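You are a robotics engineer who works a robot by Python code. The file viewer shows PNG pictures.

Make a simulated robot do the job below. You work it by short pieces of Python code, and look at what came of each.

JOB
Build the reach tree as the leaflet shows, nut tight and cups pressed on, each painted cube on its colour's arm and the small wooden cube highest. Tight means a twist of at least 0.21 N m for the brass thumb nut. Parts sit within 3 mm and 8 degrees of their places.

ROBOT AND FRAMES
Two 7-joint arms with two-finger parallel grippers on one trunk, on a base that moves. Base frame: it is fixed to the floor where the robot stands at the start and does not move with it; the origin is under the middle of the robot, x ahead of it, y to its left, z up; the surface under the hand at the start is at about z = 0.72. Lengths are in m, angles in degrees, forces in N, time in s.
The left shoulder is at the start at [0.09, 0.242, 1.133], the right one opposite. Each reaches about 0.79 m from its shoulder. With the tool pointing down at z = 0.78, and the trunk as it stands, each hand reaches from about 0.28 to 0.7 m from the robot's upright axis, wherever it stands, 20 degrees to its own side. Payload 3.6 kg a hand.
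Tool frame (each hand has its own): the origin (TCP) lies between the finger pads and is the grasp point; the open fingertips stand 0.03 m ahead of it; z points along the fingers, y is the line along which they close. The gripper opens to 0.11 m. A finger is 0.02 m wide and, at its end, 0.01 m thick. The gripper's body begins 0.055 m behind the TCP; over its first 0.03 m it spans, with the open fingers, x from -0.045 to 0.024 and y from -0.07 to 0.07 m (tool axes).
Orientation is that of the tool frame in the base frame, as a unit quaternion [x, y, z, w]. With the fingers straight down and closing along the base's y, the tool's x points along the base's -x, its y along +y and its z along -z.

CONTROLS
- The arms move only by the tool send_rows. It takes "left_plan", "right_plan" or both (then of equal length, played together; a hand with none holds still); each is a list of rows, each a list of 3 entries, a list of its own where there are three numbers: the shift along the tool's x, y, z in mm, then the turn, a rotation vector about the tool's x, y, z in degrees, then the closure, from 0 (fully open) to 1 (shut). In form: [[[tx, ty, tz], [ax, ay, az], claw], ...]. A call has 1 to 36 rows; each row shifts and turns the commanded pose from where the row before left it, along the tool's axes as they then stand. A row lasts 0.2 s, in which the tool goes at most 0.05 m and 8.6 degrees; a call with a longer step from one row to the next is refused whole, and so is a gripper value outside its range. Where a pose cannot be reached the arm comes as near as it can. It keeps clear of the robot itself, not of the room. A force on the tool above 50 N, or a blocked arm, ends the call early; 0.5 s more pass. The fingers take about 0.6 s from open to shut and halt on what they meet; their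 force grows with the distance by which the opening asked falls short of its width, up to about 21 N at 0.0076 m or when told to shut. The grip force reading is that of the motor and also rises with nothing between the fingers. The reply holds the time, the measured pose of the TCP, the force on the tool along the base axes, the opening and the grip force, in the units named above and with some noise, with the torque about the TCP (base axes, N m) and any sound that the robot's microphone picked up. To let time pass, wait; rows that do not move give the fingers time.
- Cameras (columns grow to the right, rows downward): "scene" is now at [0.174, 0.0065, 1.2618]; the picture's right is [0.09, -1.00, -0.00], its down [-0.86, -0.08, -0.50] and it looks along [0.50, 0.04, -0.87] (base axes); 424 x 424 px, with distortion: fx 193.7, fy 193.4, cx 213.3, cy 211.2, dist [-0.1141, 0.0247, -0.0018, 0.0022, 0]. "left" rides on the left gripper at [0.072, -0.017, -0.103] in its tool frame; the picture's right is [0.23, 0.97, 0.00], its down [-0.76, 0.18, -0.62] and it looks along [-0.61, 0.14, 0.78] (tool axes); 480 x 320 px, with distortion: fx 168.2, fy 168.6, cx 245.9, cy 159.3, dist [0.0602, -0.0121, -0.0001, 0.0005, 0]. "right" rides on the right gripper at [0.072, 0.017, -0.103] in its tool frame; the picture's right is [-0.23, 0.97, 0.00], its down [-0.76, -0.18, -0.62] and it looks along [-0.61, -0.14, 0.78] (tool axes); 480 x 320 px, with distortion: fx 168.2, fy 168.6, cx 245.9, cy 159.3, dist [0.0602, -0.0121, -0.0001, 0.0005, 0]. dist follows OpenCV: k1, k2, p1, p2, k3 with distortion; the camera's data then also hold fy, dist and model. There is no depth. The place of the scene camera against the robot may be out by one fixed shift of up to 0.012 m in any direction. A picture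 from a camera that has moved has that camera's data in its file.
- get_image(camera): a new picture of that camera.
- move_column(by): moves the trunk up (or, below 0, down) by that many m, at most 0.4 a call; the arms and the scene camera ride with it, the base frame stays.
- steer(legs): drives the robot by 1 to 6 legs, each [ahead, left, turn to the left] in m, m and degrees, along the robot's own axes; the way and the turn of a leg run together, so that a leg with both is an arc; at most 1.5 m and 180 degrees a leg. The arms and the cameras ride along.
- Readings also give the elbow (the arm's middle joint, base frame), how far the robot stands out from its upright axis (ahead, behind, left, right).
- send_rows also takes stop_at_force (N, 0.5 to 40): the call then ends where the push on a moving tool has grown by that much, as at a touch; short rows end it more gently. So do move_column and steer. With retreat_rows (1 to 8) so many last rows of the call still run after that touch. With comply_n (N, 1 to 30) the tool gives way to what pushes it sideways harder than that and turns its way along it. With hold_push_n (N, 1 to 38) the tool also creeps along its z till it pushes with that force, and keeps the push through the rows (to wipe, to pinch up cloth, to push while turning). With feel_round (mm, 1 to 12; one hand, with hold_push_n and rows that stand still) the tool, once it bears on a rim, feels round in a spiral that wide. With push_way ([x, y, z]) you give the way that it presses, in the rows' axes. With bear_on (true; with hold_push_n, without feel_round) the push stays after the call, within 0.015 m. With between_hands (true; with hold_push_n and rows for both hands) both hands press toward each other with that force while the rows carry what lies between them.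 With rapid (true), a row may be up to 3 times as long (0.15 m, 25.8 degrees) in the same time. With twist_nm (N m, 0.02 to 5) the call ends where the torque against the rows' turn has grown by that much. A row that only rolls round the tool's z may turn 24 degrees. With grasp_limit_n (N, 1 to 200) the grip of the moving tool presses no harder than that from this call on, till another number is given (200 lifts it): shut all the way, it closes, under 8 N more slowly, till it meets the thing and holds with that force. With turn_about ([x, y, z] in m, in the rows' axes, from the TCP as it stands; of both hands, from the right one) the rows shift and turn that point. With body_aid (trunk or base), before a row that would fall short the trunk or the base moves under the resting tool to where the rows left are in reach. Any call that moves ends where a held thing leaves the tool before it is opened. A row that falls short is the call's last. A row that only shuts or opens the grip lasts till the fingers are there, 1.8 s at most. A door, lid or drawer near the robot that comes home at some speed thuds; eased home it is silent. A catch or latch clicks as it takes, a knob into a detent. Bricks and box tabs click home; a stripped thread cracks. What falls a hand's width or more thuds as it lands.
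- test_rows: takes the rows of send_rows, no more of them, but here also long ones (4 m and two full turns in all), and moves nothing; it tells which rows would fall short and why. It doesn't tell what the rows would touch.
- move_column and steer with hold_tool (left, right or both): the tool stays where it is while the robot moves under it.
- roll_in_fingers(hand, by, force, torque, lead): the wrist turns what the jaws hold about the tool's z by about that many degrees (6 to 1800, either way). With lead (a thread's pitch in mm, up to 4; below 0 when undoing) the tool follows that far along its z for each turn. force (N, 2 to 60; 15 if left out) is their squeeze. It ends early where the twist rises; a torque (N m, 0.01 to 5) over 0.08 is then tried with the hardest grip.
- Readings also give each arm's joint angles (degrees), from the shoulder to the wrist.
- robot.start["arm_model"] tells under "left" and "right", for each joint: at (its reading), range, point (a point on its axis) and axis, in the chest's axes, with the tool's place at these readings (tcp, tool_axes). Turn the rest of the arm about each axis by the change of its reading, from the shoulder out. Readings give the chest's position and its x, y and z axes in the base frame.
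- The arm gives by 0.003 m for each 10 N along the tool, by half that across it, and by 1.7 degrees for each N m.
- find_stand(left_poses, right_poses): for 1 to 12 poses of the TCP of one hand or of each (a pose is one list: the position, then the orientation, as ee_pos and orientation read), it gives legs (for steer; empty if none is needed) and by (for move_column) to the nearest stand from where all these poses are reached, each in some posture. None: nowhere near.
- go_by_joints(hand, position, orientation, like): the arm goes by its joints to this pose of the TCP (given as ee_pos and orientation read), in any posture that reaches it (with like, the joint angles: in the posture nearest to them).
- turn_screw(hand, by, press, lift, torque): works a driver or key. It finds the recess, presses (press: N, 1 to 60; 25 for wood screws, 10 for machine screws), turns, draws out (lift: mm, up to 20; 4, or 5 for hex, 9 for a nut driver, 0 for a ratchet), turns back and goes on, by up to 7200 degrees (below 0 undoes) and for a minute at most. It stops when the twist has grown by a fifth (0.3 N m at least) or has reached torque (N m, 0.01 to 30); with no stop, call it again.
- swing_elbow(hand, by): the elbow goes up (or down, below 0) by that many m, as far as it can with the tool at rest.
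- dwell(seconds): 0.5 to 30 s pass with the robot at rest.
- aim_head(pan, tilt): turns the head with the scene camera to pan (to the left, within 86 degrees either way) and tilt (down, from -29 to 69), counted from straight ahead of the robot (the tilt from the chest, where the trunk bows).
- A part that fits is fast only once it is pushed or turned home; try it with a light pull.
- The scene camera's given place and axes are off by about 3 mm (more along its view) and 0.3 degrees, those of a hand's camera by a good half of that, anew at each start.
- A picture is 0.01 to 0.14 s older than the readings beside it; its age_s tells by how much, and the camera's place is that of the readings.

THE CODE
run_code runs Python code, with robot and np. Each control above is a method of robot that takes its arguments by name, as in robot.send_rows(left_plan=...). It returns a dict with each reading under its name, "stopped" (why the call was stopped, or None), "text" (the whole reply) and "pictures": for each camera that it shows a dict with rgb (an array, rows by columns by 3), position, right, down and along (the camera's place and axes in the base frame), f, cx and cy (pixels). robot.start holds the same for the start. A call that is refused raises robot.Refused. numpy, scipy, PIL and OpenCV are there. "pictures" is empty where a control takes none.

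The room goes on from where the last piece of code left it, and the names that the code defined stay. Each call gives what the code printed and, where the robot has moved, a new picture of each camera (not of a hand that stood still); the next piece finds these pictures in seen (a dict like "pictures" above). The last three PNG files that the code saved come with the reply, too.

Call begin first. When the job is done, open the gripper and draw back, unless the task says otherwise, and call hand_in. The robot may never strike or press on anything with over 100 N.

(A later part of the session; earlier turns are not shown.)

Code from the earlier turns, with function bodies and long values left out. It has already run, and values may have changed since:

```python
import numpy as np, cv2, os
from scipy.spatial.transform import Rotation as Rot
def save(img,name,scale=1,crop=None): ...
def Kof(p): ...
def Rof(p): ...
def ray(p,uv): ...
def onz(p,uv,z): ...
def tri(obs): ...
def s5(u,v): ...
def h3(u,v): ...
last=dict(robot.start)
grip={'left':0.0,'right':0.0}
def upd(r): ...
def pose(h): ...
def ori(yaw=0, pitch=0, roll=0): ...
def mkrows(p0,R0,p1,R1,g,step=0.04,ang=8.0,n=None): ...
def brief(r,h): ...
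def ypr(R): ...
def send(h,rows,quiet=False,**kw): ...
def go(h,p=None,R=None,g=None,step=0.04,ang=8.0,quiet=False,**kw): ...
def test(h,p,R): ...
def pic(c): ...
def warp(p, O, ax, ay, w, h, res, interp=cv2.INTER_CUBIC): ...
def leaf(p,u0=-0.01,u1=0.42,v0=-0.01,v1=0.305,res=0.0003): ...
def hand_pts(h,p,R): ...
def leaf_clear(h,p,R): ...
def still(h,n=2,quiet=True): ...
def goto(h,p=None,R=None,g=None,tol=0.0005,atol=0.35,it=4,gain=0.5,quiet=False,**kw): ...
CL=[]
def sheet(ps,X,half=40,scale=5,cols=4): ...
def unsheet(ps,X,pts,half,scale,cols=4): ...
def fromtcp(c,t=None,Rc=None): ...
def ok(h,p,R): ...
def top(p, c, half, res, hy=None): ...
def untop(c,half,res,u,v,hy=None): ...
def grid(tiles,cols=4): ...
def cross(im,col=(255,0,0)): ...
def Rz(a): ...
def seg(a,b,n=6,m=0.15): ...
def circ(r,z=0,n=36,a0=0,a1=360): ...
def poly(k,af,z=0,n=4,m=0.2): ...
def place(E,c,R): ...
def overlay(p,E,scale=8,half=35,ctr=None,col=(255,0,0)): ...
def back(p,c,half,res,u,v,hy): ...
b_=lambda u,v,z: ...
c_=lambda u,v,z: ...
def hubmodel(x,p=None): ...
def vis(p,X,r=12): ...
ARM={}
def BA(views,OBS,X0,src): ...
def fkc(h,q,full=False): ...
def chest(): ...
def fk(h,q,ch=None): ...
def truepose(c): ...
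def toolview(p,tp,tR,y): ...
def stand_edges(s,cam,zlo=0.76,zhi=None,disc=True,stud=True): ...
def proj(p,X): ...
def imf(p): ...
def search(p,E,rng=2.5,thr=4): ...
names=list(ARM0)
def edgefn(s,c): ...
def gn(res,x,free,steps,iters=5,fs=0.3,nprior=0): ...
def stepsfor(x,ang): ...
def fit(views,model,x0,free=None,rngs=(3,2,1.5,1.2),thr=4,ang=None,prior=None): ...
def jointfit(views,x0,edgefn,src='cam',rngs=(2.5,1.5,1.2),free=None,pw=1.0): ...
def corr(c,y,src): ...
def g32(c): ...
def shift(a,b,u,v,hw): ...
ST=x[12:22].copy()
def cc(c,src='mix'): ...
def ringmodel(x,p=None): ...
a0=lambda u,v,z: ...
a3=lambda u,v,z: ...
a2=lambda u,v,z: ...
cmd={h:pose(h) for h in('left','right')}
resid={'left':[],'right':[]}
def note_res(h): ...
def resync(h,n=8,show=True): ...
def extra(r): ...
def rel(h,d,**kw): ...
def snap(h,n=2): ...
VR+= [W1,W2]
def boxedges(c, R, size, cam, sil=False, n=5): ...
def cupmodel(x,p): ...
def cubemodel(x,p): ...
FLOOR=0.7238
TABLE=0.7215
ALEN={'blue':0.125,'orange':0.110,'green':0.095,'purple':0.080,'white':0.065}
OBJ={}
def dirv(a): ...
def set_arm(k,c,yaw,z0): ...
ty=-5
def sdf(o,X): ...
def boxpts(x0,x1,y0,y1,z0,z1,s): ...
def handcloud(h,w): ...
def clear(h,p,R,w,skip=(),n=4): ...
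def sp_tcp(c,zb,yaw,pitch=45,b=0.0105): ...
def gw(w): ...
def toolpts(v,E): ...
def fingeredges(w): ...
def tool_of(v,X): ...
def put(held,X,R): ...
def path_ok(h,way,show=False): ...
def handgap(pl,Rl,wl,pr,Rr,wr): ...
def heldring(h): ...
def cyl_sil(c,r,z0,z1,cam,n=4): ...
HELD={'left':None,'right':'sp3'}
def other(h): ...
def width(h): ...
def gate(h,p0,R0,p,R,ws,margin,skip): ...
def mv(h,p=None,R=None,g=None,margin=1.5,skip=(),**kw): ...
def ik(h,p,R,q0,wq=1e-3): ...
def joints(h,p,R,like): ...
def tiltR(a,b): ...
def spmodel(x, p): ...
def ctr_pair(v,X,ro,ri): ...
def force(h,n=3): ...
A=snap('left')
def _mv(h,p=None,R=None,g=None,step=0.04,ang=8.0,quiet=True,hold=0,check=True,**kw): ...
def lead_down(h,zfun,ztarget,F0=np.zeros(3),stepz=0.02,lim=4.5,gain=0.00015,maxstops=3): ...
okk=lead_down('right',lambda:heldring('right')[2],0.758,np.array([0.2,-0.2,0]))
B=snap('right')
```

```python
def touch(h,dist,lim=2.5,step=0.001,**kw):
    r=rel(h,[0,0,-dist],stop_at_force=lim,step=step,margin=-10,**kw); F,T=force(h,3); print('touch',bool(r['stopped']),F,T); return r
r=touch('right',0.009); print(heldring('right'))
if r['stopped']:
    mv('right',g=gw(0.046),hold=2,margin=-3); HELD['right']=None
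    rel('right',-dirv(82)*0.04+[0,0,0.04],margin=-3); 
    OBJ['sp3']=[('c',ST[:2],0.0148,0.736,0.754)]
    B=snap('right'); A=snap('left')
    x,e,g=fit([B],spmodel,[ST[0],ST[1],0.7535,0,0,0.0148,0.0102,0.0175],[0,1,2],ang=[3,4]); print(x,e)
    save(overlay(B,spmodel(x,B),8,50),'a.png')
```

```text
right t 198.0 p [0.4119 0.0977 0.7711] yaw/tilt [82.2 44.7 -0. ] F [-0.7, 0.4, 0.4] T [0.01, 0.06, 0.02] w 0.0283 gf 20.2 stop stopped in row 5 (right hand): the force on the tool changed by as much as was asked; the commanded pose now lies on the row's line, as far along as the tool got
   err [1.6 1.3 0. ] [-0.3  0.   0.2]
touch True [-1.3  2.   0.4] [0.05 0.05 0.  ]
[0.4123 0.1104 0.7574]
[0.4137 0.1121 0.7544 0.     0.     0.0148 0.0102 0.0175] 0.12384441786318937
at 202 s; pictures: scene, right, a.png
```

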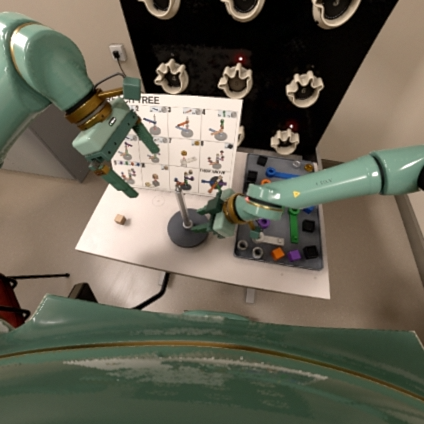

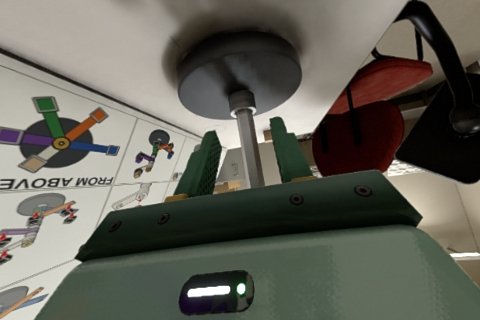

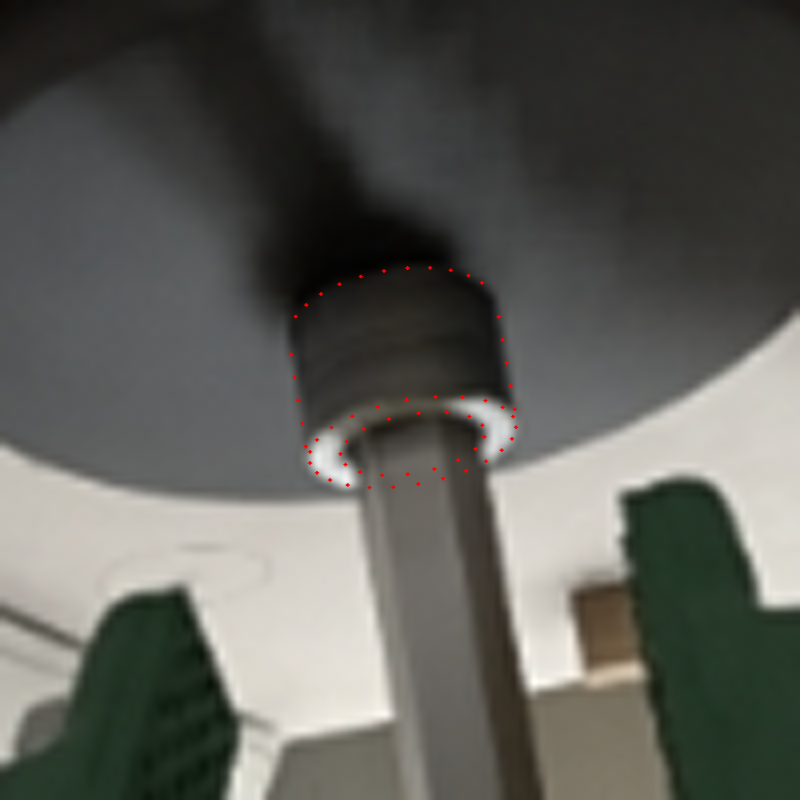

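```python
mv('right',[0.42,-0.03,0.9]); resync('right')
print(last['right_joint angles'],last['chest position'])
for yaw in(84,100,115,130,144):
    p,R=sp_tcp(ST,0.955,yaw); p2,_=sp_tcp(ST,0.754 if yaw==84 else 0.79,yaw)
    print('post',yaw,path_ok('right',[(p,R),(p2,R)],True),clear('right',p2,R,0.046,('sp3',),3),clear('right',p,R,0.046,('sp3',),1))
for c in[(0.645,-0.275),(0.305,-0.01),(0.5,-0.015)]:
  for yaw in(50,65,85):
    p,R=sp_tcp(c,FLOOR,yaw)
    print('pick',c,yaw,path_ok('right',[(p+[0,0,0.08],R),(p,R)],True),clear('right',p,R,0.046,('blue','floor','table'),2))
```

```text
resync right 8 [ 0.7  0.5 -1.4] [-0.05  0.06  0.27]
[120.4, 31.4, -134.8, 122.8, -117.9, 9.2, -158.0] [0.0703, 0.0005, 1.1387]
post 84 True [(11.2, 'body', 'post'), (13.7, 'fing', 'post'), (21.1, 'fing', 'disc')] [(25.5, 'fing', 'post')]
post 100 True [(11.2, 'body', 'post'), (13.7, 'fing', 'post'), (57.1, 'fing', 'disc')] [(25.5, 'fing', 'post')]
post 115 True [(11.2, 'body', 'post'), (13.7, 'fing', 'post'), (57.1, 'fing', 'disc')] [(25.5, 'fing', 'post')]
post 130 True [(11.2, 'body', 'post'), (13.7, 'fing', 'post'), (57.1, 'fing', 'disc')] [(25.5, 'fing', 'post')]
post 144 True [(11.2, 'body', 'post'), (13.7, 'fing', 'post'), (47.2, 'cam', 'leaflet')] [(25.5, 'fing', 'post')]
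    11 right hand would fall short: row 4 (row 4: joint 3, 5 at its end (1 is at the shoulder); short by 0.038 m and 4.0 degrees; another posture of the arm reaches the last pose; with body_aid the robot looks for a place from which the rows are in reach)
pick (0.645, -0.275) 50 False [(7.7, 'fing', 'nut'), (11.9, 'fing', 'rim')]
    11 right hand would fall short: row 3, 4, 6 (row 3: joint 3, 5 at its end (1 is at the shoulder); short by 0.029 m and 1.0 degrees; another posture of the arm reaches the last pose; with body_aid the robot looks for a place from which the rows are in reach)
pick (0.645, -0.275) 65 False [(4.6, 'fing', 'nut'), (17.7, 'fing', 'rim')]
    11 right hand would fall short: row 3, 4, 5, 6 (row 3: joint 3, 5 at its end (1 is at the shoulder); short by 0.042 m and 1.0 degrees; the last pose is in reach with the trunk moved by -0.1 m; with body_aid the robot looks for a place from which the rows are in r
pick (0.645, -0.275) 85 False [(3.1, 'fing', 'nut'), (14.0, 'fing', 'sp4')]
    6 right hand would fall short: row 3, 4, 5, 6 (row 3: joint 5 at its end (1 is at the shoulder); short by 0.033 m and 8.0 degrees; another posture of the arm reaches the last pose; with body_aid the robot looks for a place from which the rows are in reach)
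pick (0.305, -0.01) 50 False [(5.4, 'fing', 'rim'), (24.3, 'fing', 'sp0')]
    6 right hand would fall short: row 4, 5, 6 (row 4: joint 5, 7 at its end (1 is at the shoulder); short by 0.037 m and 5.0 degrees; another posture of the arm reaches the last pose; with body_aid the robot looks for a place from which the rows are in reach)
pick (0.305, -0.01) 65 False [(4.5, 'fing', 'rim'), (19.2, 'fing', 'sp0')]
pick (0.305, -0.01) 85 True [(9.4, 'fing', 'rim'), (17.2, 'fing', 'sp0')]
pick (0.5, -0.015) 50 True [(6.0, 'fing', 'rim'), (8.3, 'fing', 'leaflet')]
pick (0.5, -0.015) 65 True [(3.6, 'fing', 'leaflet'), (8.6, 'fing', 'rim')]
pick (0.5, -0.015) 85 True [(-0.6, 'fing', 'leaflet'), (11.7, 'cam', 'cube_green')]
at 203 s; pictures: scene, right
```

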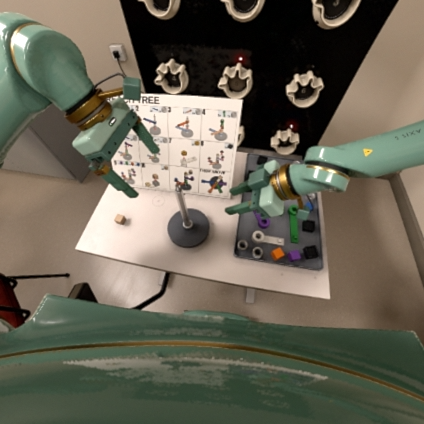

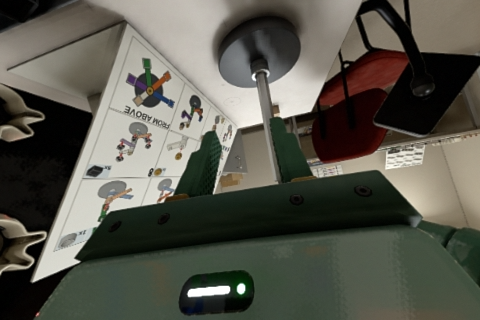

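```python
print('table corner',a0(253,117,TABLE),a0(875,0,TABLE), onz(cc(CL[-1]),[(331,12),(290,0)],TABLE))
mv('right',[0.45,-0.12,0.95],ori(20,20),g=0.0); mv('right',[0.55,-0.2,0.92],ori(-95,0)); print(last['right_joint angles'])
def beam_tcp(k,c,yaw,d,z0,tyaw=None,pitch=0,b=0.002):
    R=ori(yaw if tyaw is None else tyaw,pitch)
    tip=np.array([c[0],c[1],z0+b+0.01*abs(np.sin(np.radians(pitch)))])+dirv(yaw)*d
    return tip-R.apply([0,0,0.03]),R
p,R=beam_tcp('blue',ARM['blue'],ARM['blue'][3],0.042,FLOOR)
print(p,path_ok('right',[(p+[0,0,0.08],R),(p,R)],True),clear('right',p,R,0.036,('blue','floor','table'),3))
```

```text
table corner [ 0.2367 -0.3022  0.7215] [ 0.2562 -0.0867  0.7215] [[0.3066 0.4612 0.7215]
 [0.3078 0.3884 0.7215]]
[114.7, 35.1, -115.2, 90.9, -104.0, 86.7, -58.4]
[ 0.6519 -0.1962  0.7558] True [(24.0, 'fing', 'orange'), (34.7, 'fing', 'sp4'), (49.4, 'fing', 'rim')]
at 208 s; pictures: scene, right
```

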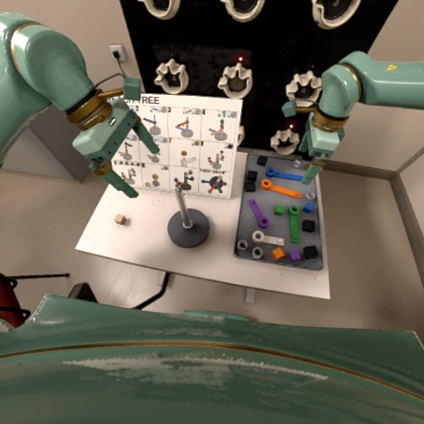

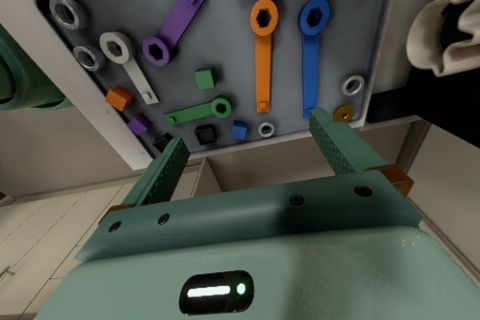

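```python
mv('right',p+[0,-0.01,0.06],R,g=gw(0.05)); resync('right'); V1=snap('right'); print(last['right_joint angles'],last['chest position'])
# x: hub top centre(3), yaw, tilt about beam, tilt across beam, L, beam half width, beam top below hub top, peg top below hub top, peg size, overhang
def armR(x): return Rz(x[3])@Rot.from_euler('xy',[x[4],x[5]],degrees=True).as_matrix()
def arm_local(x,r0=0.024):
    Ln,hw,zb,zp,ps,oh=x[6:12]
    return np.vstack([circ(0.017,0,30),poly(6,0.0167,0,3,0.25),seg([r0,hw,-zb],[Ln+oh,hw,-zb],12,0.03),seg([r0,-hw,-zb],[Ln+oh,-hw,-zb],12,0.03),seg([Ln+oh,-hw,-zb],[Ln+oh,hw,-zb],5,0.15),place(poly(4,ps,0,3,0.25),[Ln,0,-zp],0)])
def armmodel(x,p=None): return place(arm_local(x),x[:3],armR(x))
AP={}
tiles=[]
for k in names:
    vs=[c for c in VR+[V1] if np.linalg.norm(c['position']-ARM[k][:3])<0.33 and vis(c,ARM[k][:3]+dirv(ARM[k][3])*ALEN[k]/2,4)]
    x,e,g=fit(vs,armmodel,[*ARM[k][:4],0,0,ALEN[k],0.011,0.012,0.005,0.009,0.012],[0,1,2,3,6,7,8,9,10,11],rngs=(2,1.5,1.2),ang=[3,4,5]); AP[k]=x; print(k,len(vs),x,round(e,2))
x,e,g=fit([V1],armmodel,AP['blue'],[0,1,3],ang=[3,4,5]); print(x,e)
save(overlay(V1,armmodel(x),6,(70,80)),'a.png')
```

```text
resync right 8 [-0.1 -0.  -0.4] [-0.02  0.05 -0.14]
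[96.0, 15.6, -113.9, 43.0, -98.0, 82.5, -82.7] [0.0702, 0.0005, 1.1391]
Traceback (most recent call last):
  File "code48", line 12, in <module>
    vs=[c for c in VR+[V1] if np.linalg.norm(c['position']-ARM[k][:3])<0.33 and vis(c,ARM[k][:3]+dirv(ARM[k][3])*ALEN[k]/2,4)]
                                                                                ~~~^^^^^^^^^^^^^^^^^^^^^^^^^^^^^^^^^^^^^^^^^^
  File "code15", line 70, in vis
    return r<u<480-r and r<v<320-r and all(p['mask'][int(v+a),int(u+b)] for a in(-r+2,0,r-2) for b in(-r+2,0,r-2))
                                       ~~~^^^^^^^^^^^^^^^^^^^^^^^^^^^^^^^^^^^^^^^^^^^^^^^^^^^^^^^^^^^^^^^^^^^^^^^^
  File "code15", line 70, in <genexpr>
    return r<u<480-r and r<v<320-r and all(p['mask'][int(v+a),int(u+b)] for a in(-r+2,0,r-2) for b in(-r+2,0,r-2))
                                           ~~~~~~~~~^^^^^^^^^^^^^^^^^^^
TypeError: 'NoneType' object is not subscriptable
at 210 s; pictures: scene, right
```

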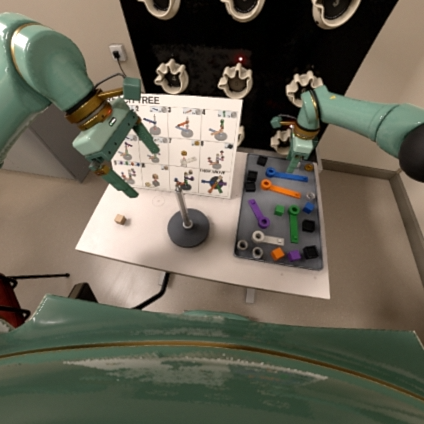

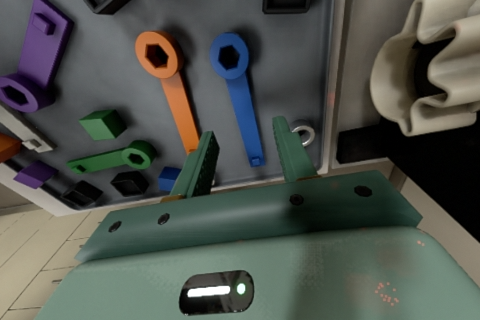

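```python
def makemask(v,w):
    h=v['hand']; m=np.ones((320,480),np.uint8)
    body=[(0,320),(70,230),(100,205),(180,188),(332,168),(420,172),(480,260),(480,320)] if h=='right' else [(0,320),(0,270),(50,185),(105,158),(165,165),(312,188),(380,198),(480,290),(480,320)]
    cv2.fillPoly(m,[np.array(body)],0)
    for s in(-1,1):
        for b in[(-0.011,0.011,s*(w/2-0.0005),s*(w/2+0.0115),0.008,0.031),(-0.011,0.011,s*(w/2-0.0005),s*(w/2+0.022),-0.05,0.01)]:
            uv=proj(v,v['p0']+v['R0'].apply(boxpts(*b,1))); cv2.fillConvexPoly(m,cv2.convexHull(np.round(uv).astype(np.int32)),0)
    return cv2.erode(m,np.ones((3,3),np.uint8))>0
_snap=snap
def snap(h,n=2):
    v=_snap(h,n); v['mask']=makemask(v,last[h+'_gripper_width']); return v
V1['mask']=makemask(V1,0.05)
for k in names:
    vs=[c for c in VR+[V1] if np.linalg.norm(c['position']-ARM[k][:3])<0.33 and vis(c,ARM[k][:3]+dirv(ARM[k][3])*ALEN[k]/2,4)]
    x,e,g=fit(vs,armmodel,[*ARM[k][:4],0,0,ALEN[k],0.011,0.012,0.005,0.009,0.012],[0,1,2,3,6,7,8,9,10,11],rngs=(2,1.5,1.2),ang=[3,4,5]); AP[k]=x; print(k,len(vs),x,round(e,2))
x,e,g=fit([V1],armmodel,AP['blue'],[0,1,3],ang=[3,4,5]); print(x,e)
save(overlay(V1,armmodel(x),6,(70,80)),'a.png')
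```

```text
blue 5 [  0.656   -0.154    0.743  -95.5048   0.       0.       0.1247   0.0107   0.0107   0.0037   0.0096   0.0141] 0.27
orange 5 [   0.5968   -0.1344    0.7438 -104.9604    0.        0.        0.1099    0.0107    0.0113    0.0051    0.0087    0.0138] 0.19
green 7 [  0.4998  -0.2208   0.744  176.6037   0.       0.       0.095    0.0105   0.0117   0.0054   0.0087   0.0132] 0.19
purple 7 [ 0.4476 -0.122   0.7438 24.6788  0.      0.      0.0803  0.0104  0.0124  0.0062  0.0089  0.0138] 0.2
white 4 [  0.3978  -0.1027   0.7438 -95.7491   0.       0.       0.0648   0.0109   0.0124   0.0058   0.0087   0.0141] 0.18
[  0.6559  -0.1536   0.743  -95.4227   0.       0.       0.1247   0.0107   0.0107   0.0037   0.0096   0.0141] 0.16766052842749055
at 210 s; pictures: a.png
```

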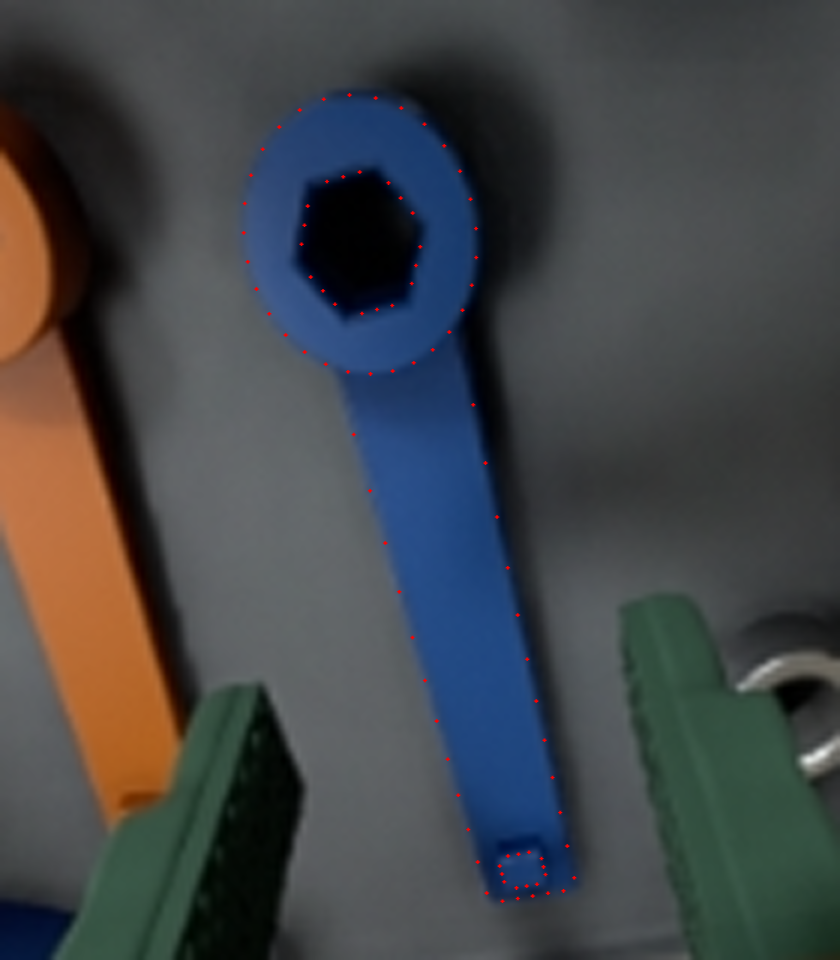

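```python
def AX(k,c,yaw): return np.array([*c[:3],yaw,0,0,ALEN[k],0.0106,0.012,0.0058,0.009,0.014])
xb=AX('blue',[x[0],x[1],0.7438],x[3])
p,R=beam_tcp('blue',xb,xb[3],0.042,FLOOR)
mv('right',p+[0,0,0.02],R,g=gw(0.036),skip=('blue',)); mv('right',p+[0,0,0.003],R,skip=('blue',),hold=1)
print('F0',force('right'))
r=touch('right',0.009,skip=('blue',)); print('tip z',cmd['right'][0][2]-0.03,pose('right')[0][2]-0.03)
```

```text
F0 (array([-0.4, -0.1, -0.1]), array([-0.01,  0.01,  0.01]))
right t 214.7 p [ 0.6504 -0.1969  0.7548] yaw/tilt [-95.4   0.2   0. ] F [-0.1, -0.3, -0.7] T [-0.01, 0.0, -0.01] w 0.0364 gf 0.0 stop stopped in row 8 (right hand): the force on the tool changed by as much as was asked; the commanded pose now lies on the row's line, as far along as the tool got
   err [-1.5 -1.5  0. ] [-0.2  0.   0.1]
touch True [-0.7 -0.5  1.6] [ 0.02  0.01 -0.02]
tip z 0.7248 0.7243999999999999
at 216 s; pictures: scene, right
```

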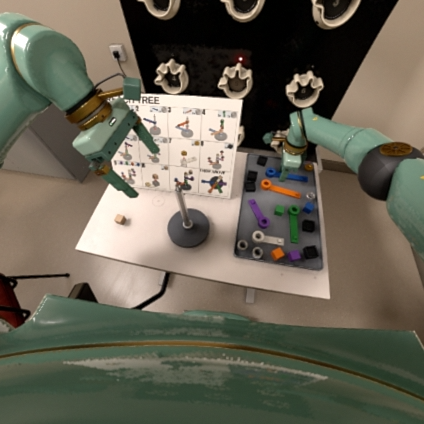

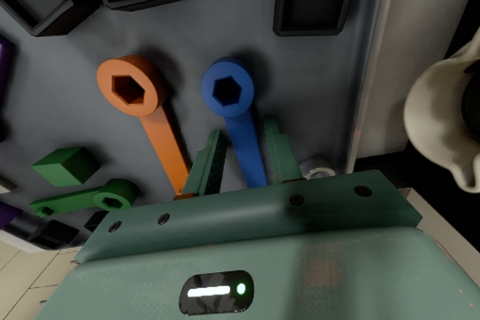

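```python
FLOOR=0.724
rel('right',[0,0,0.0013],margin=-3); mv('right',g=1.0,hold=2,margin=-3,quiet=False); HELD['right']='blue'
def grab(h,c,yaw):
    p,R=cmd[h]; return {'c':R.inv().apply(np.array(c[:3])-p),'R':R.inv()*Rot.from_euler('z',yaw,degrees=True)}
def now(h,held):
    p,R=cmd[h]; Ro=R*held['R']; e=Ro.as_euler('xyz',degrees=True); return p+R.apply(held['c']),e[2],e[:2]
def aim(held,c,yaw):
    R=Rot.from_euler('z',yaw,degrees=True)*held['R'].inv(); return np.array(c[:3])-R.apply(held['c']),R
held=grab('right',xb,xb[3]); zgrip=cmd['right'][0][2]
V2=snap('right')
rel('right',[0,0,0.03],margin=-3); V3=snap('right')
print('F',force('right'))
save(np.hstack([v['rgb'][30:200,170:310] for v in(V2,V3)]),'a.png',5)
mv('right',[0.5,-0.17,0.86]); 
mv('right',[0.45,-0.16,0.86],ori(-185,0)); print(last['right_joint angles'])
p,R=aim(held,[0.308,0.0,0.7415],85)
print(path_ok('right',[([0.40,-0.12,0.86],R),(p+[0,0,0.08],R),(p,R)],True),clear('right',p,R,0.036,('blue','table'),3))
```

```text
right t 217.1 p [ 0.6526 -0.1963  0.7548] yaw/tilt [-95.4   0.2   0. ] F [-0.5, 1.0, 1.0] T [-0.02, -0.01, -0.02] w 0.0212 gf 21.1 stop None
   err [ 0.7 -0.9 -1.3] [-0.2  0.   0.1]
F (array([ 0.3, -0.5,  0.9]), array([ 0.01,  0.  , -0.02]))
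[101.1, 39.7, -106.9, 112.9, -122.8, 88.9, 53.1]
True [(23.3, 'fing', 'disc'), (44.4, 'body', 'post'), (62.8, 'fing', 'rim')]
at 224 s; pictures: scene, right, a.png
```

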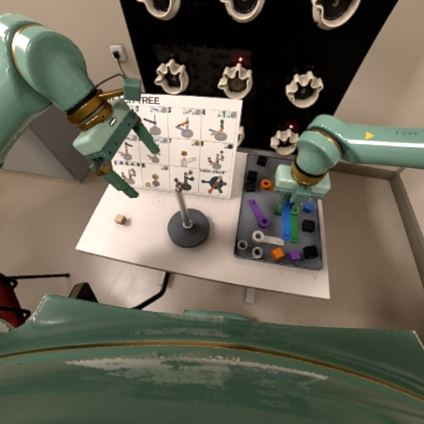

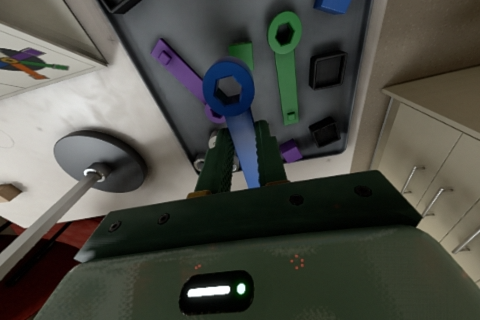

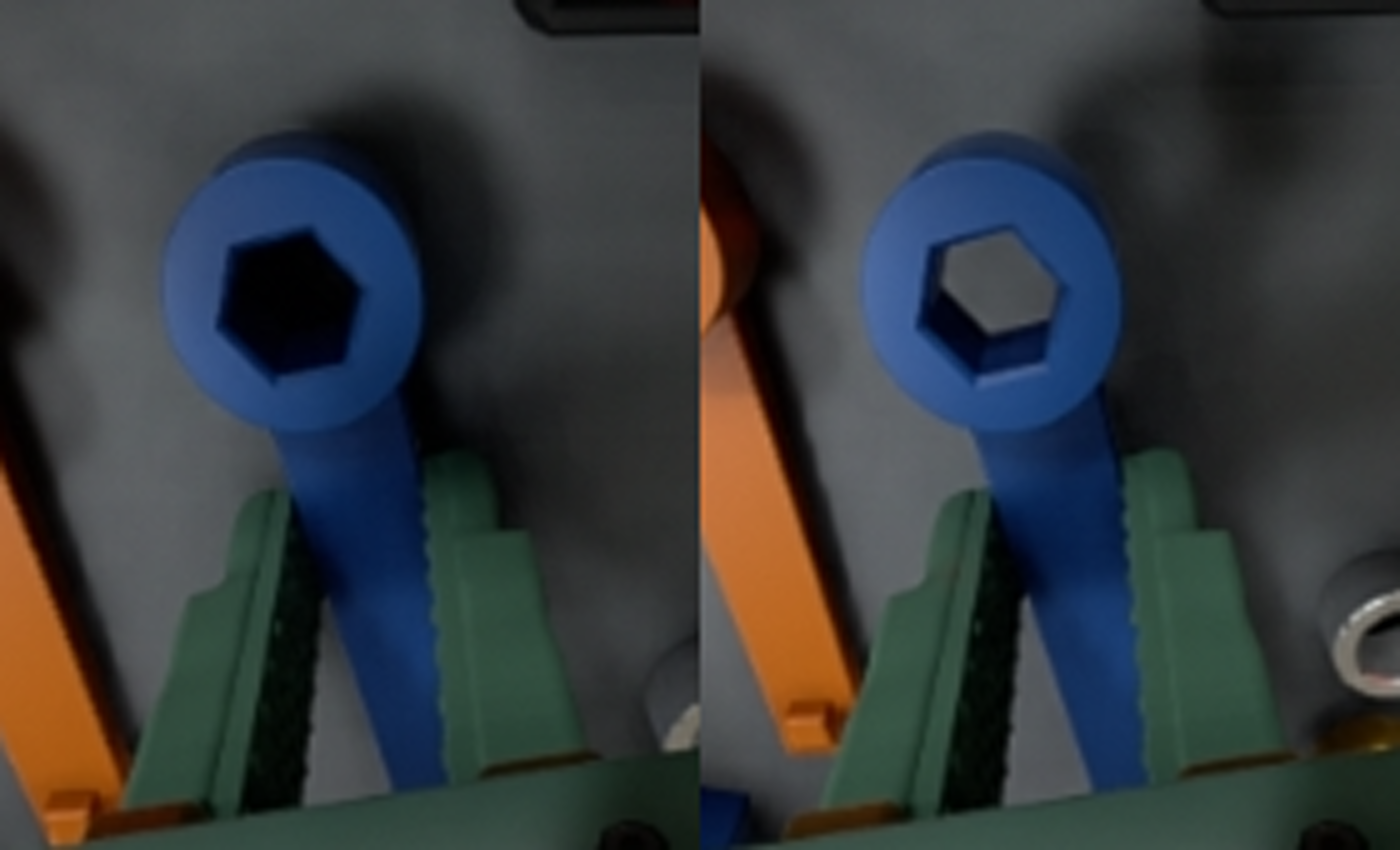

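```python
mv('right',[0.36,-0.11,0.86],R); mv('right',p+[0,0,0.06]); resync('right'); mv('right',p+[0,0,0.008],hold=1); print(last['right_joint angles'])
V2=snap('right'); save(V2,'a.png',3,(0,0,480,220))
r=touch('right',0.014); print('tip z',cmd['right'][0][2]-0.03,pose('right')[0][2]-0.03)
if r['stopped'] and cmd['right'][0][2]<p[2]+0.003:
    mv('right',g=gw(0.04),hold=2,margin=-3); c,yaw,_=now('right',held); HELD['right']=None
    rel('right',[0,0,0.07],margin=-3,skip=('blue',)); set_arm('blue',c,yaw,TABLE); V3=snap('right')
    xb,e,g=fit([V3],armmodel,AX('blue',c,yaw),[0,1,3],ang=[3,4,5]); print(c,yaw,xb,e)
    save(overlay(V3,armmodel(xb),6,(70,80)),'b.png')
```

```text
resync right 8 [ 0.4 -1.4 -1.2] [-0.12  0.01  0.01]
[73.4, 5.4, -100.9, 107.1, -153.2, 104.2, 167.6]
right t 233.1 p [0.3108 0.042  0.7525] yaw/tilt [85.   0.1 -0.1] F [0.5, 0.4, 0.5] T [-0.07, 0.0, 0.04] w 0.0212 gf 21.0 stop stopped in row 15 (right hand): the force on the tool changed by as much as was asked; the commanded pose now lies on the row's line, as far along as the tool got
   err [-0.9  0.2  0. ] [ 0.2 -0.1 -0. ]
touch True [-0.1  0.2  0.4] [ 0.   -0.02  0.01]
tip z 0.7224999999999999 0.7223999999999999
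[ 0.308  -0.      0.7403] 85.0120281317053 [ 0.3085  0.0001  0.7403 85.2866  0.      0.      0.125   0.0106  0.012   0.0058  0.009   0.014 ] 0.4206137869963701
at 236 s; pictures: scene, right, a.png, b.png
```

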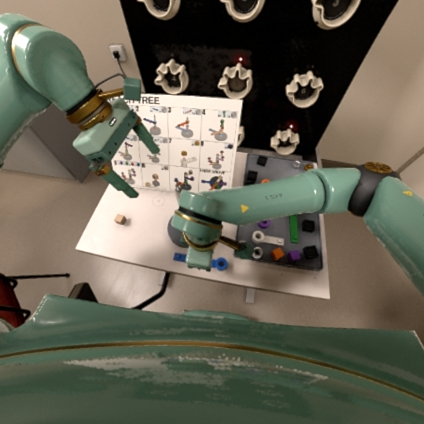

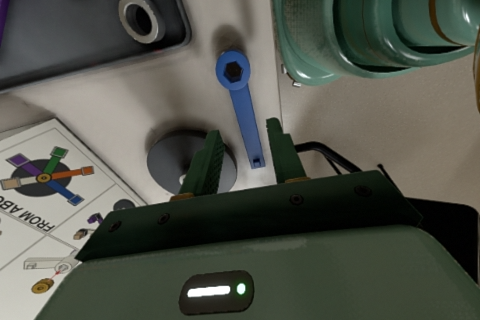

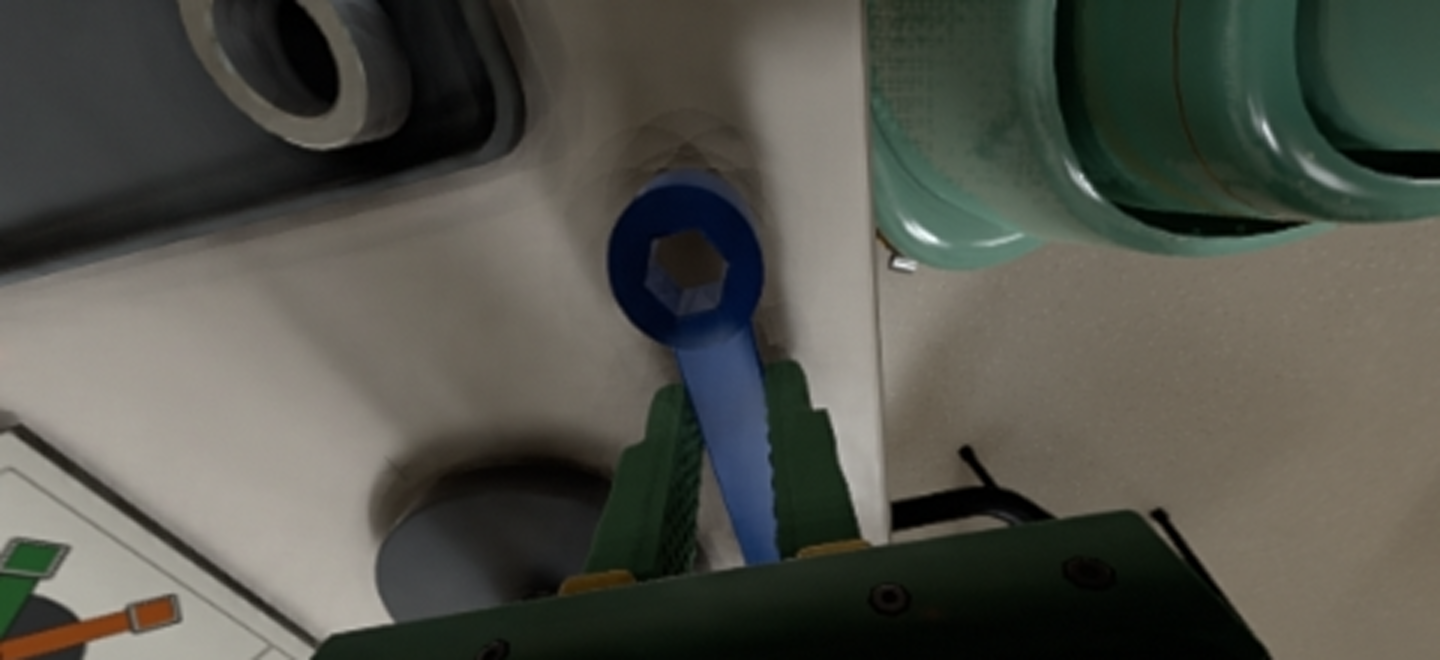

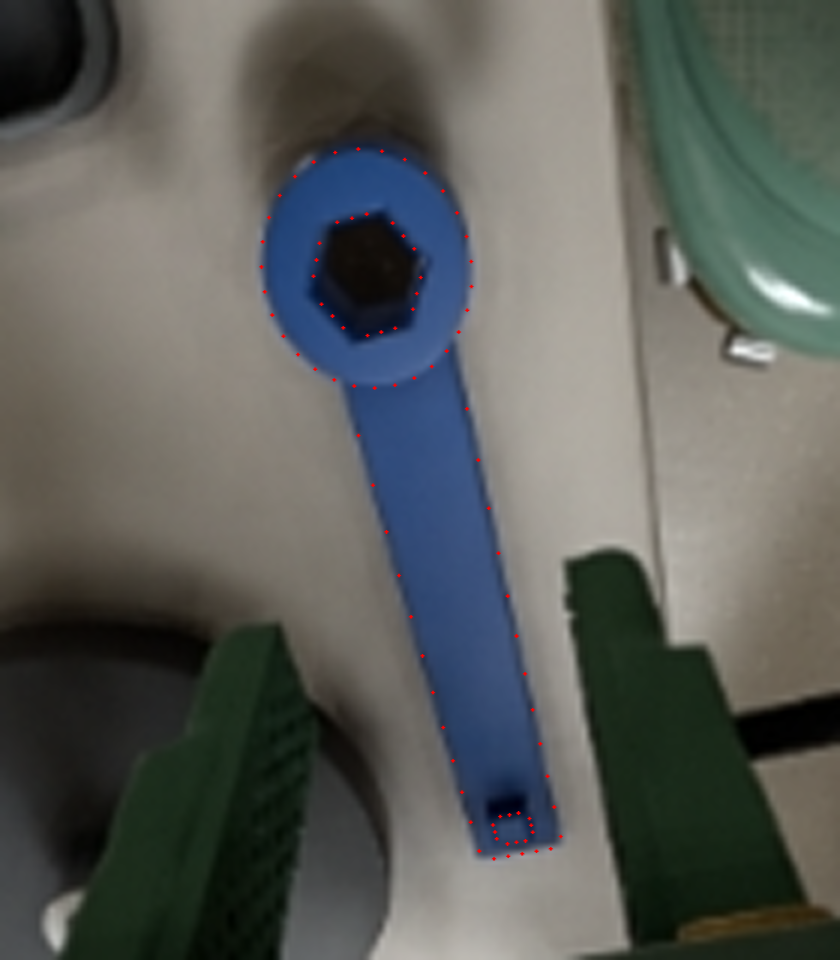

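```python
xb,e,g=fit([V3],armmodel,xb,[0,1,2,3],ang=[3,4,5]); print(xb[:4],e)
TABLE=0.7205; OBJ['table']=[('b',np.array([0.52,0.05]),ty,0.25,0.39,0.6,TABLE)]
mv('right',[0.36,-0.11,0.88]); mv('right',[0.44,-0.16,0.92],ori(-185,0)); mv('right',R=ori(-90,0)); mv('right',R=ori(0,10)); mv('right',[0.42,-0.05,0.92],ori(60,45)); print(last['right_joint angles'])
xb,e,g=fit([V3],armmodel,AX('blue',[xb[0],xb[1],TABLE+0.02],xb[3]),[0,1,3],ang=[3,4,5]); print(xb[:4],e)
p,R=sp_tcp(xb,TABLE,xb[3])
print(path_ok('right',[(p+[0.02,0,0.1],R),(p+[0,0,0.03],R),(p,R)],True),clear('right',p,R,0.046,('blue',),3))
```

```text
[ 0.3086  0.0002  0.7393 85.3169] 0.39652302329453154
[110.0, 42.7, -119.5, 134.5, -153.0, 41.2, -132.1]
[ 0.3084  0.      0.7405 85.2604] 0.4345162153479666
True [(3.1, 'fing', 'table'), (14.2, 'fing', 'rim'), (19.6, 'fing', 'sp0')]
at 248 s; pictures: scene, right
```

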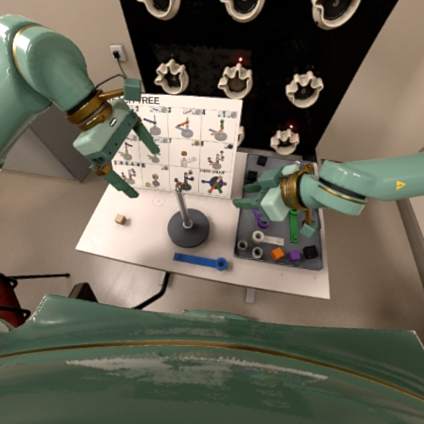

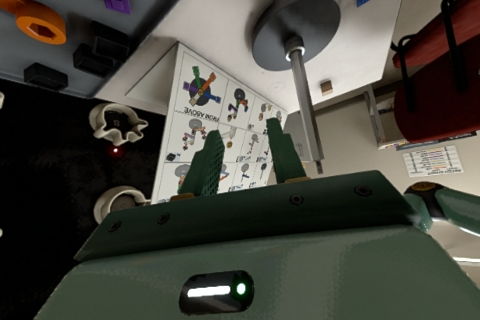

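```python
mv('right',p+[0.02,0,0.1],R,g=gw(0.05)); mv('right',p+[0,0,0.03],R,skip=('blue',)); resync('right',6); print(last['right_joint angles'],last['chest position'])
V1=snap('right')
x2,e,g=fit([V1,V3],armmodel,xb,[0,1,2,3],ang=[3,4,5]); print(x2[:4],e)
x1,e,g=fit([V1],armmodel,xb,[0,2,3],ang=[3,4,5]); print(x1[:4],e)
save(overlay(V1,np.vstack([armmodel(x1),toolpts(V1,fingeredges(0.05))]),8,(60,50),ctr=xb[:3]+[0,0.0,0.01]),'a.png')
```

```text
resync right 6 [-0.8 -1.6 -2.1] [0.02 0.11 0.07]
[80.3, 37.5, -119.1, 127.6, -164.4, 33.5, -154.4] [0.069, -0.0004, 1.1414]
[ 0.3083  0.0005  0.7393 85.5797] 0.3310927425317192
[ 0.3069  0.      0.7398 85.3171] 0.23907441884409775
at 251 s; pictures: scene, right, a.png
```

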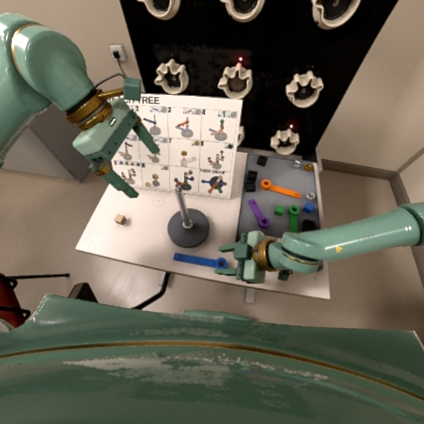

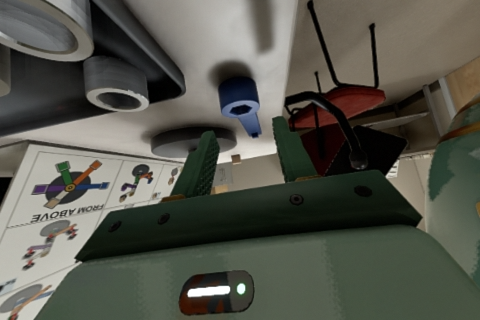

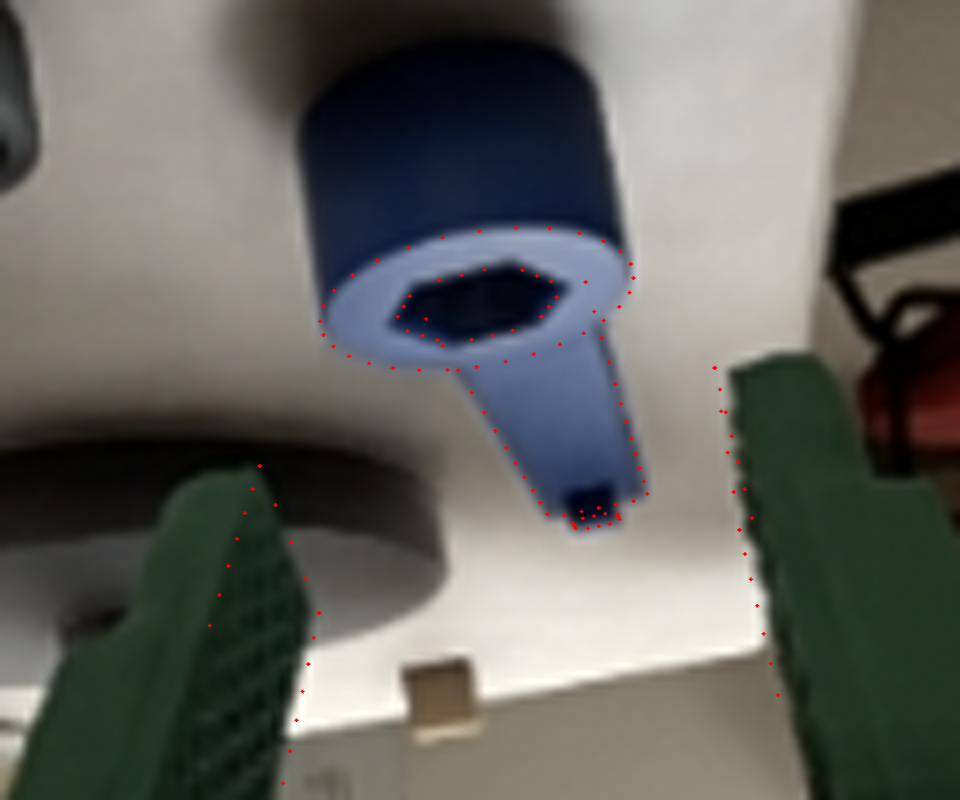

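```python
xb=AX('blue',[0.3073,0.0003,0.740],85.4)
p,R=sp_tcp(xb,0.720,xb[3],b=0.0115)
mv('right',p+[0,0,0.015],R,skip=('blue',)); r=mv('right',p,R,skip=('blue',),stop_at_force=4,step=0.004,quiet=False); print(last['right_joint angles'])
if not r['stopped']:
    mv('right',g=1.0,hold=2,skip=('blue',),quiet=False); HELD['right']='blue'; held=grab('right',xb,xb[3]); V2=snap('right')
    rel('right',[0,0,0.02],step=0.01); rel('right',[0,0,0.04]); V3=snap('right'); print(force('right'))
    save(np.hstack([v['rgb'][90:170,200:290] for v in(V2,V3)]),'a.png',8)
```

```text
right t 252.7 p [ 0.3068 -0.0119  0.7538] yaw/tilt [85.3 44.9  0. ] F [-0.4, -0.2, -0.7] T [0.0, 0.01, -0.01] w 0.0502 gf 0.0 stop None
   err [0.6 1.9 1.1] [-0.1  0.  -0.1]
[73.9, 37.1, -116.5, 123.1, -164.4, 32.3, -158.4]
right t 253.7 p [ 0.3063 -0.0119  0.7538] yaw/tilt [85.2 44.8  0.1] F [-1.0, 0.3, 0.8] T [-0.04, 0.03, 0.02] w 0.0331 gf 21.1 stop None
   err [0.1 1.9 1.1] [-0.1  0.1 -0.1]
(array([ 0.6,  0.1, -0.9]), array([-0.05, -0.03,  0.  ]))
at 257 s; pictures: scene, right, a.png
```

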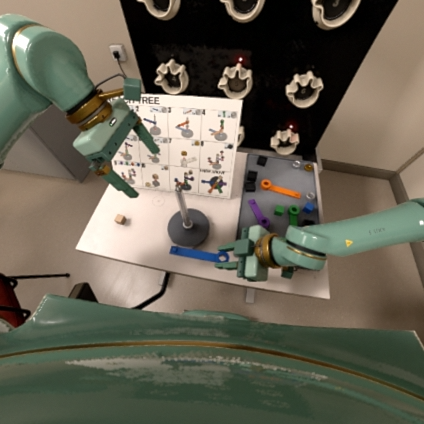

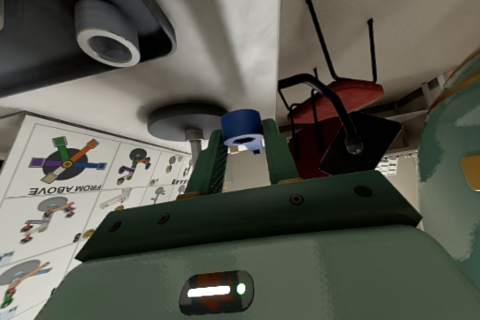

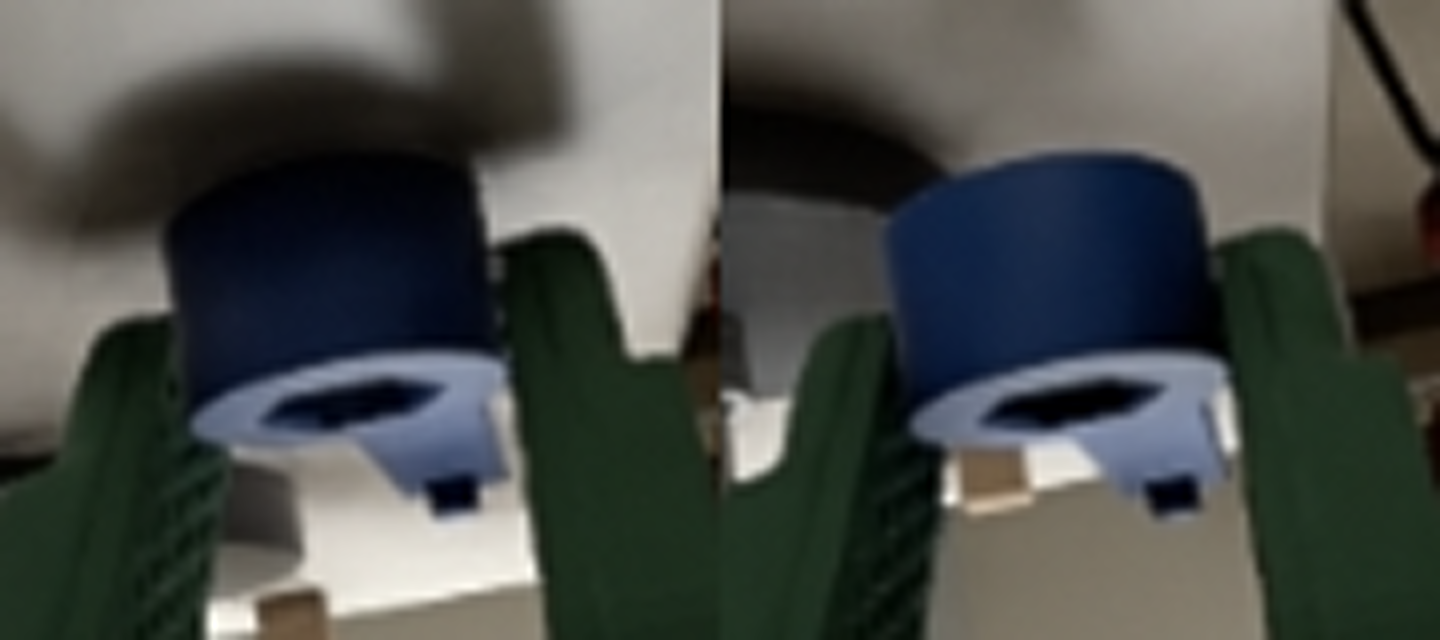

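```python
HP={'left':None,'right':None}
_handcloud=handcloud
def handcloud(h,w):
    D=dict(_handcloud(h,w))
    if HP[h] is not None and HELD[h] is not None: D['load']=HP[h]
    return D
def armcloud(k,held): return held['c']+held['R'].apply(boxpts(0.022,ALEN[k]+0.014,-0.011,0.011,-0.02,-0.006,0.004))
HP['right']=armcloud('blue',held)
rel('left',[0,0,0.02])
mv('right',aim(held,[0.33,0.0,0.972],85)[0]); 
p,R=aim(held,[ST[0],ST[1],0.968],ST[5]); mv('right',p,R); resync('right',5); print(last['right_joint angles'],last['chest position'])
print(path_ok('right',[(p-[0,0,0.196],R)],True))
A=snap('left'); B=snap('right')
c,yaw,tl=now('right',held)
xa,e,g=fit([A],armmodel,AX('blue',c,yaw),[0,1,3],ang=[3,4,5]); print(c,yaw,tl,xa[:4],e)
sA,e,g=fit([A],lambda s,p:stand_edges(s,p['position'],zhi=0.80,stud=False),ST,[0,1],rngs=(2,1.5)); print(sA[:2],e)
xbb,e,g=fit([B],armmodel,AX('blue',c,yaw),[0,2,3,5],ang=[3,4,5]); print(xbb[:6],e)
sB,e,g=fit([B],lambda s,p:stand_edges(s,p['position'],zhi=0.918,stud=True),ST,[0,1],rngs=(2,1.5)); print(sB[:2],e)
save(np.hstack([overlay(A,np.vstack([armmodel(xa),stand_edges(sA,A['position'],zhi=0.8,stud=False)]),6,(60,80),ctr=c+[0,0.04,0]),overlay(B,np.vstack([armmodel(xbb),stand_edges(sB,B['position'])]),12,(30,40),ctr=c-[0,0,0.02])]),'a.png')
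```

```text
resync right 5 [ 0.1  0.9 -0.1] [-0.18  0.11 -0.17]
[115.4, 18.3, -109.1, 115.7, -107.1, 32.0, -167.3] [0.0685, 0.0005, 1.1416]
True
[0.413  0.1096 0.9679] 83.94588441485337 [0.0887 0.189 ] [ 0.4118  0.1074  0.9679 83.5653] 0.25043626602462243
[0.4125 0.1085] 0.2458508549550929
[ 0.414   0.1096  0.9667 84.3832  0.      0.0233] 0.33960584551639955
[0.4138 0.1108] 0.11958649309970193
at 262 s; pictures: scene, right, left, a.png
```

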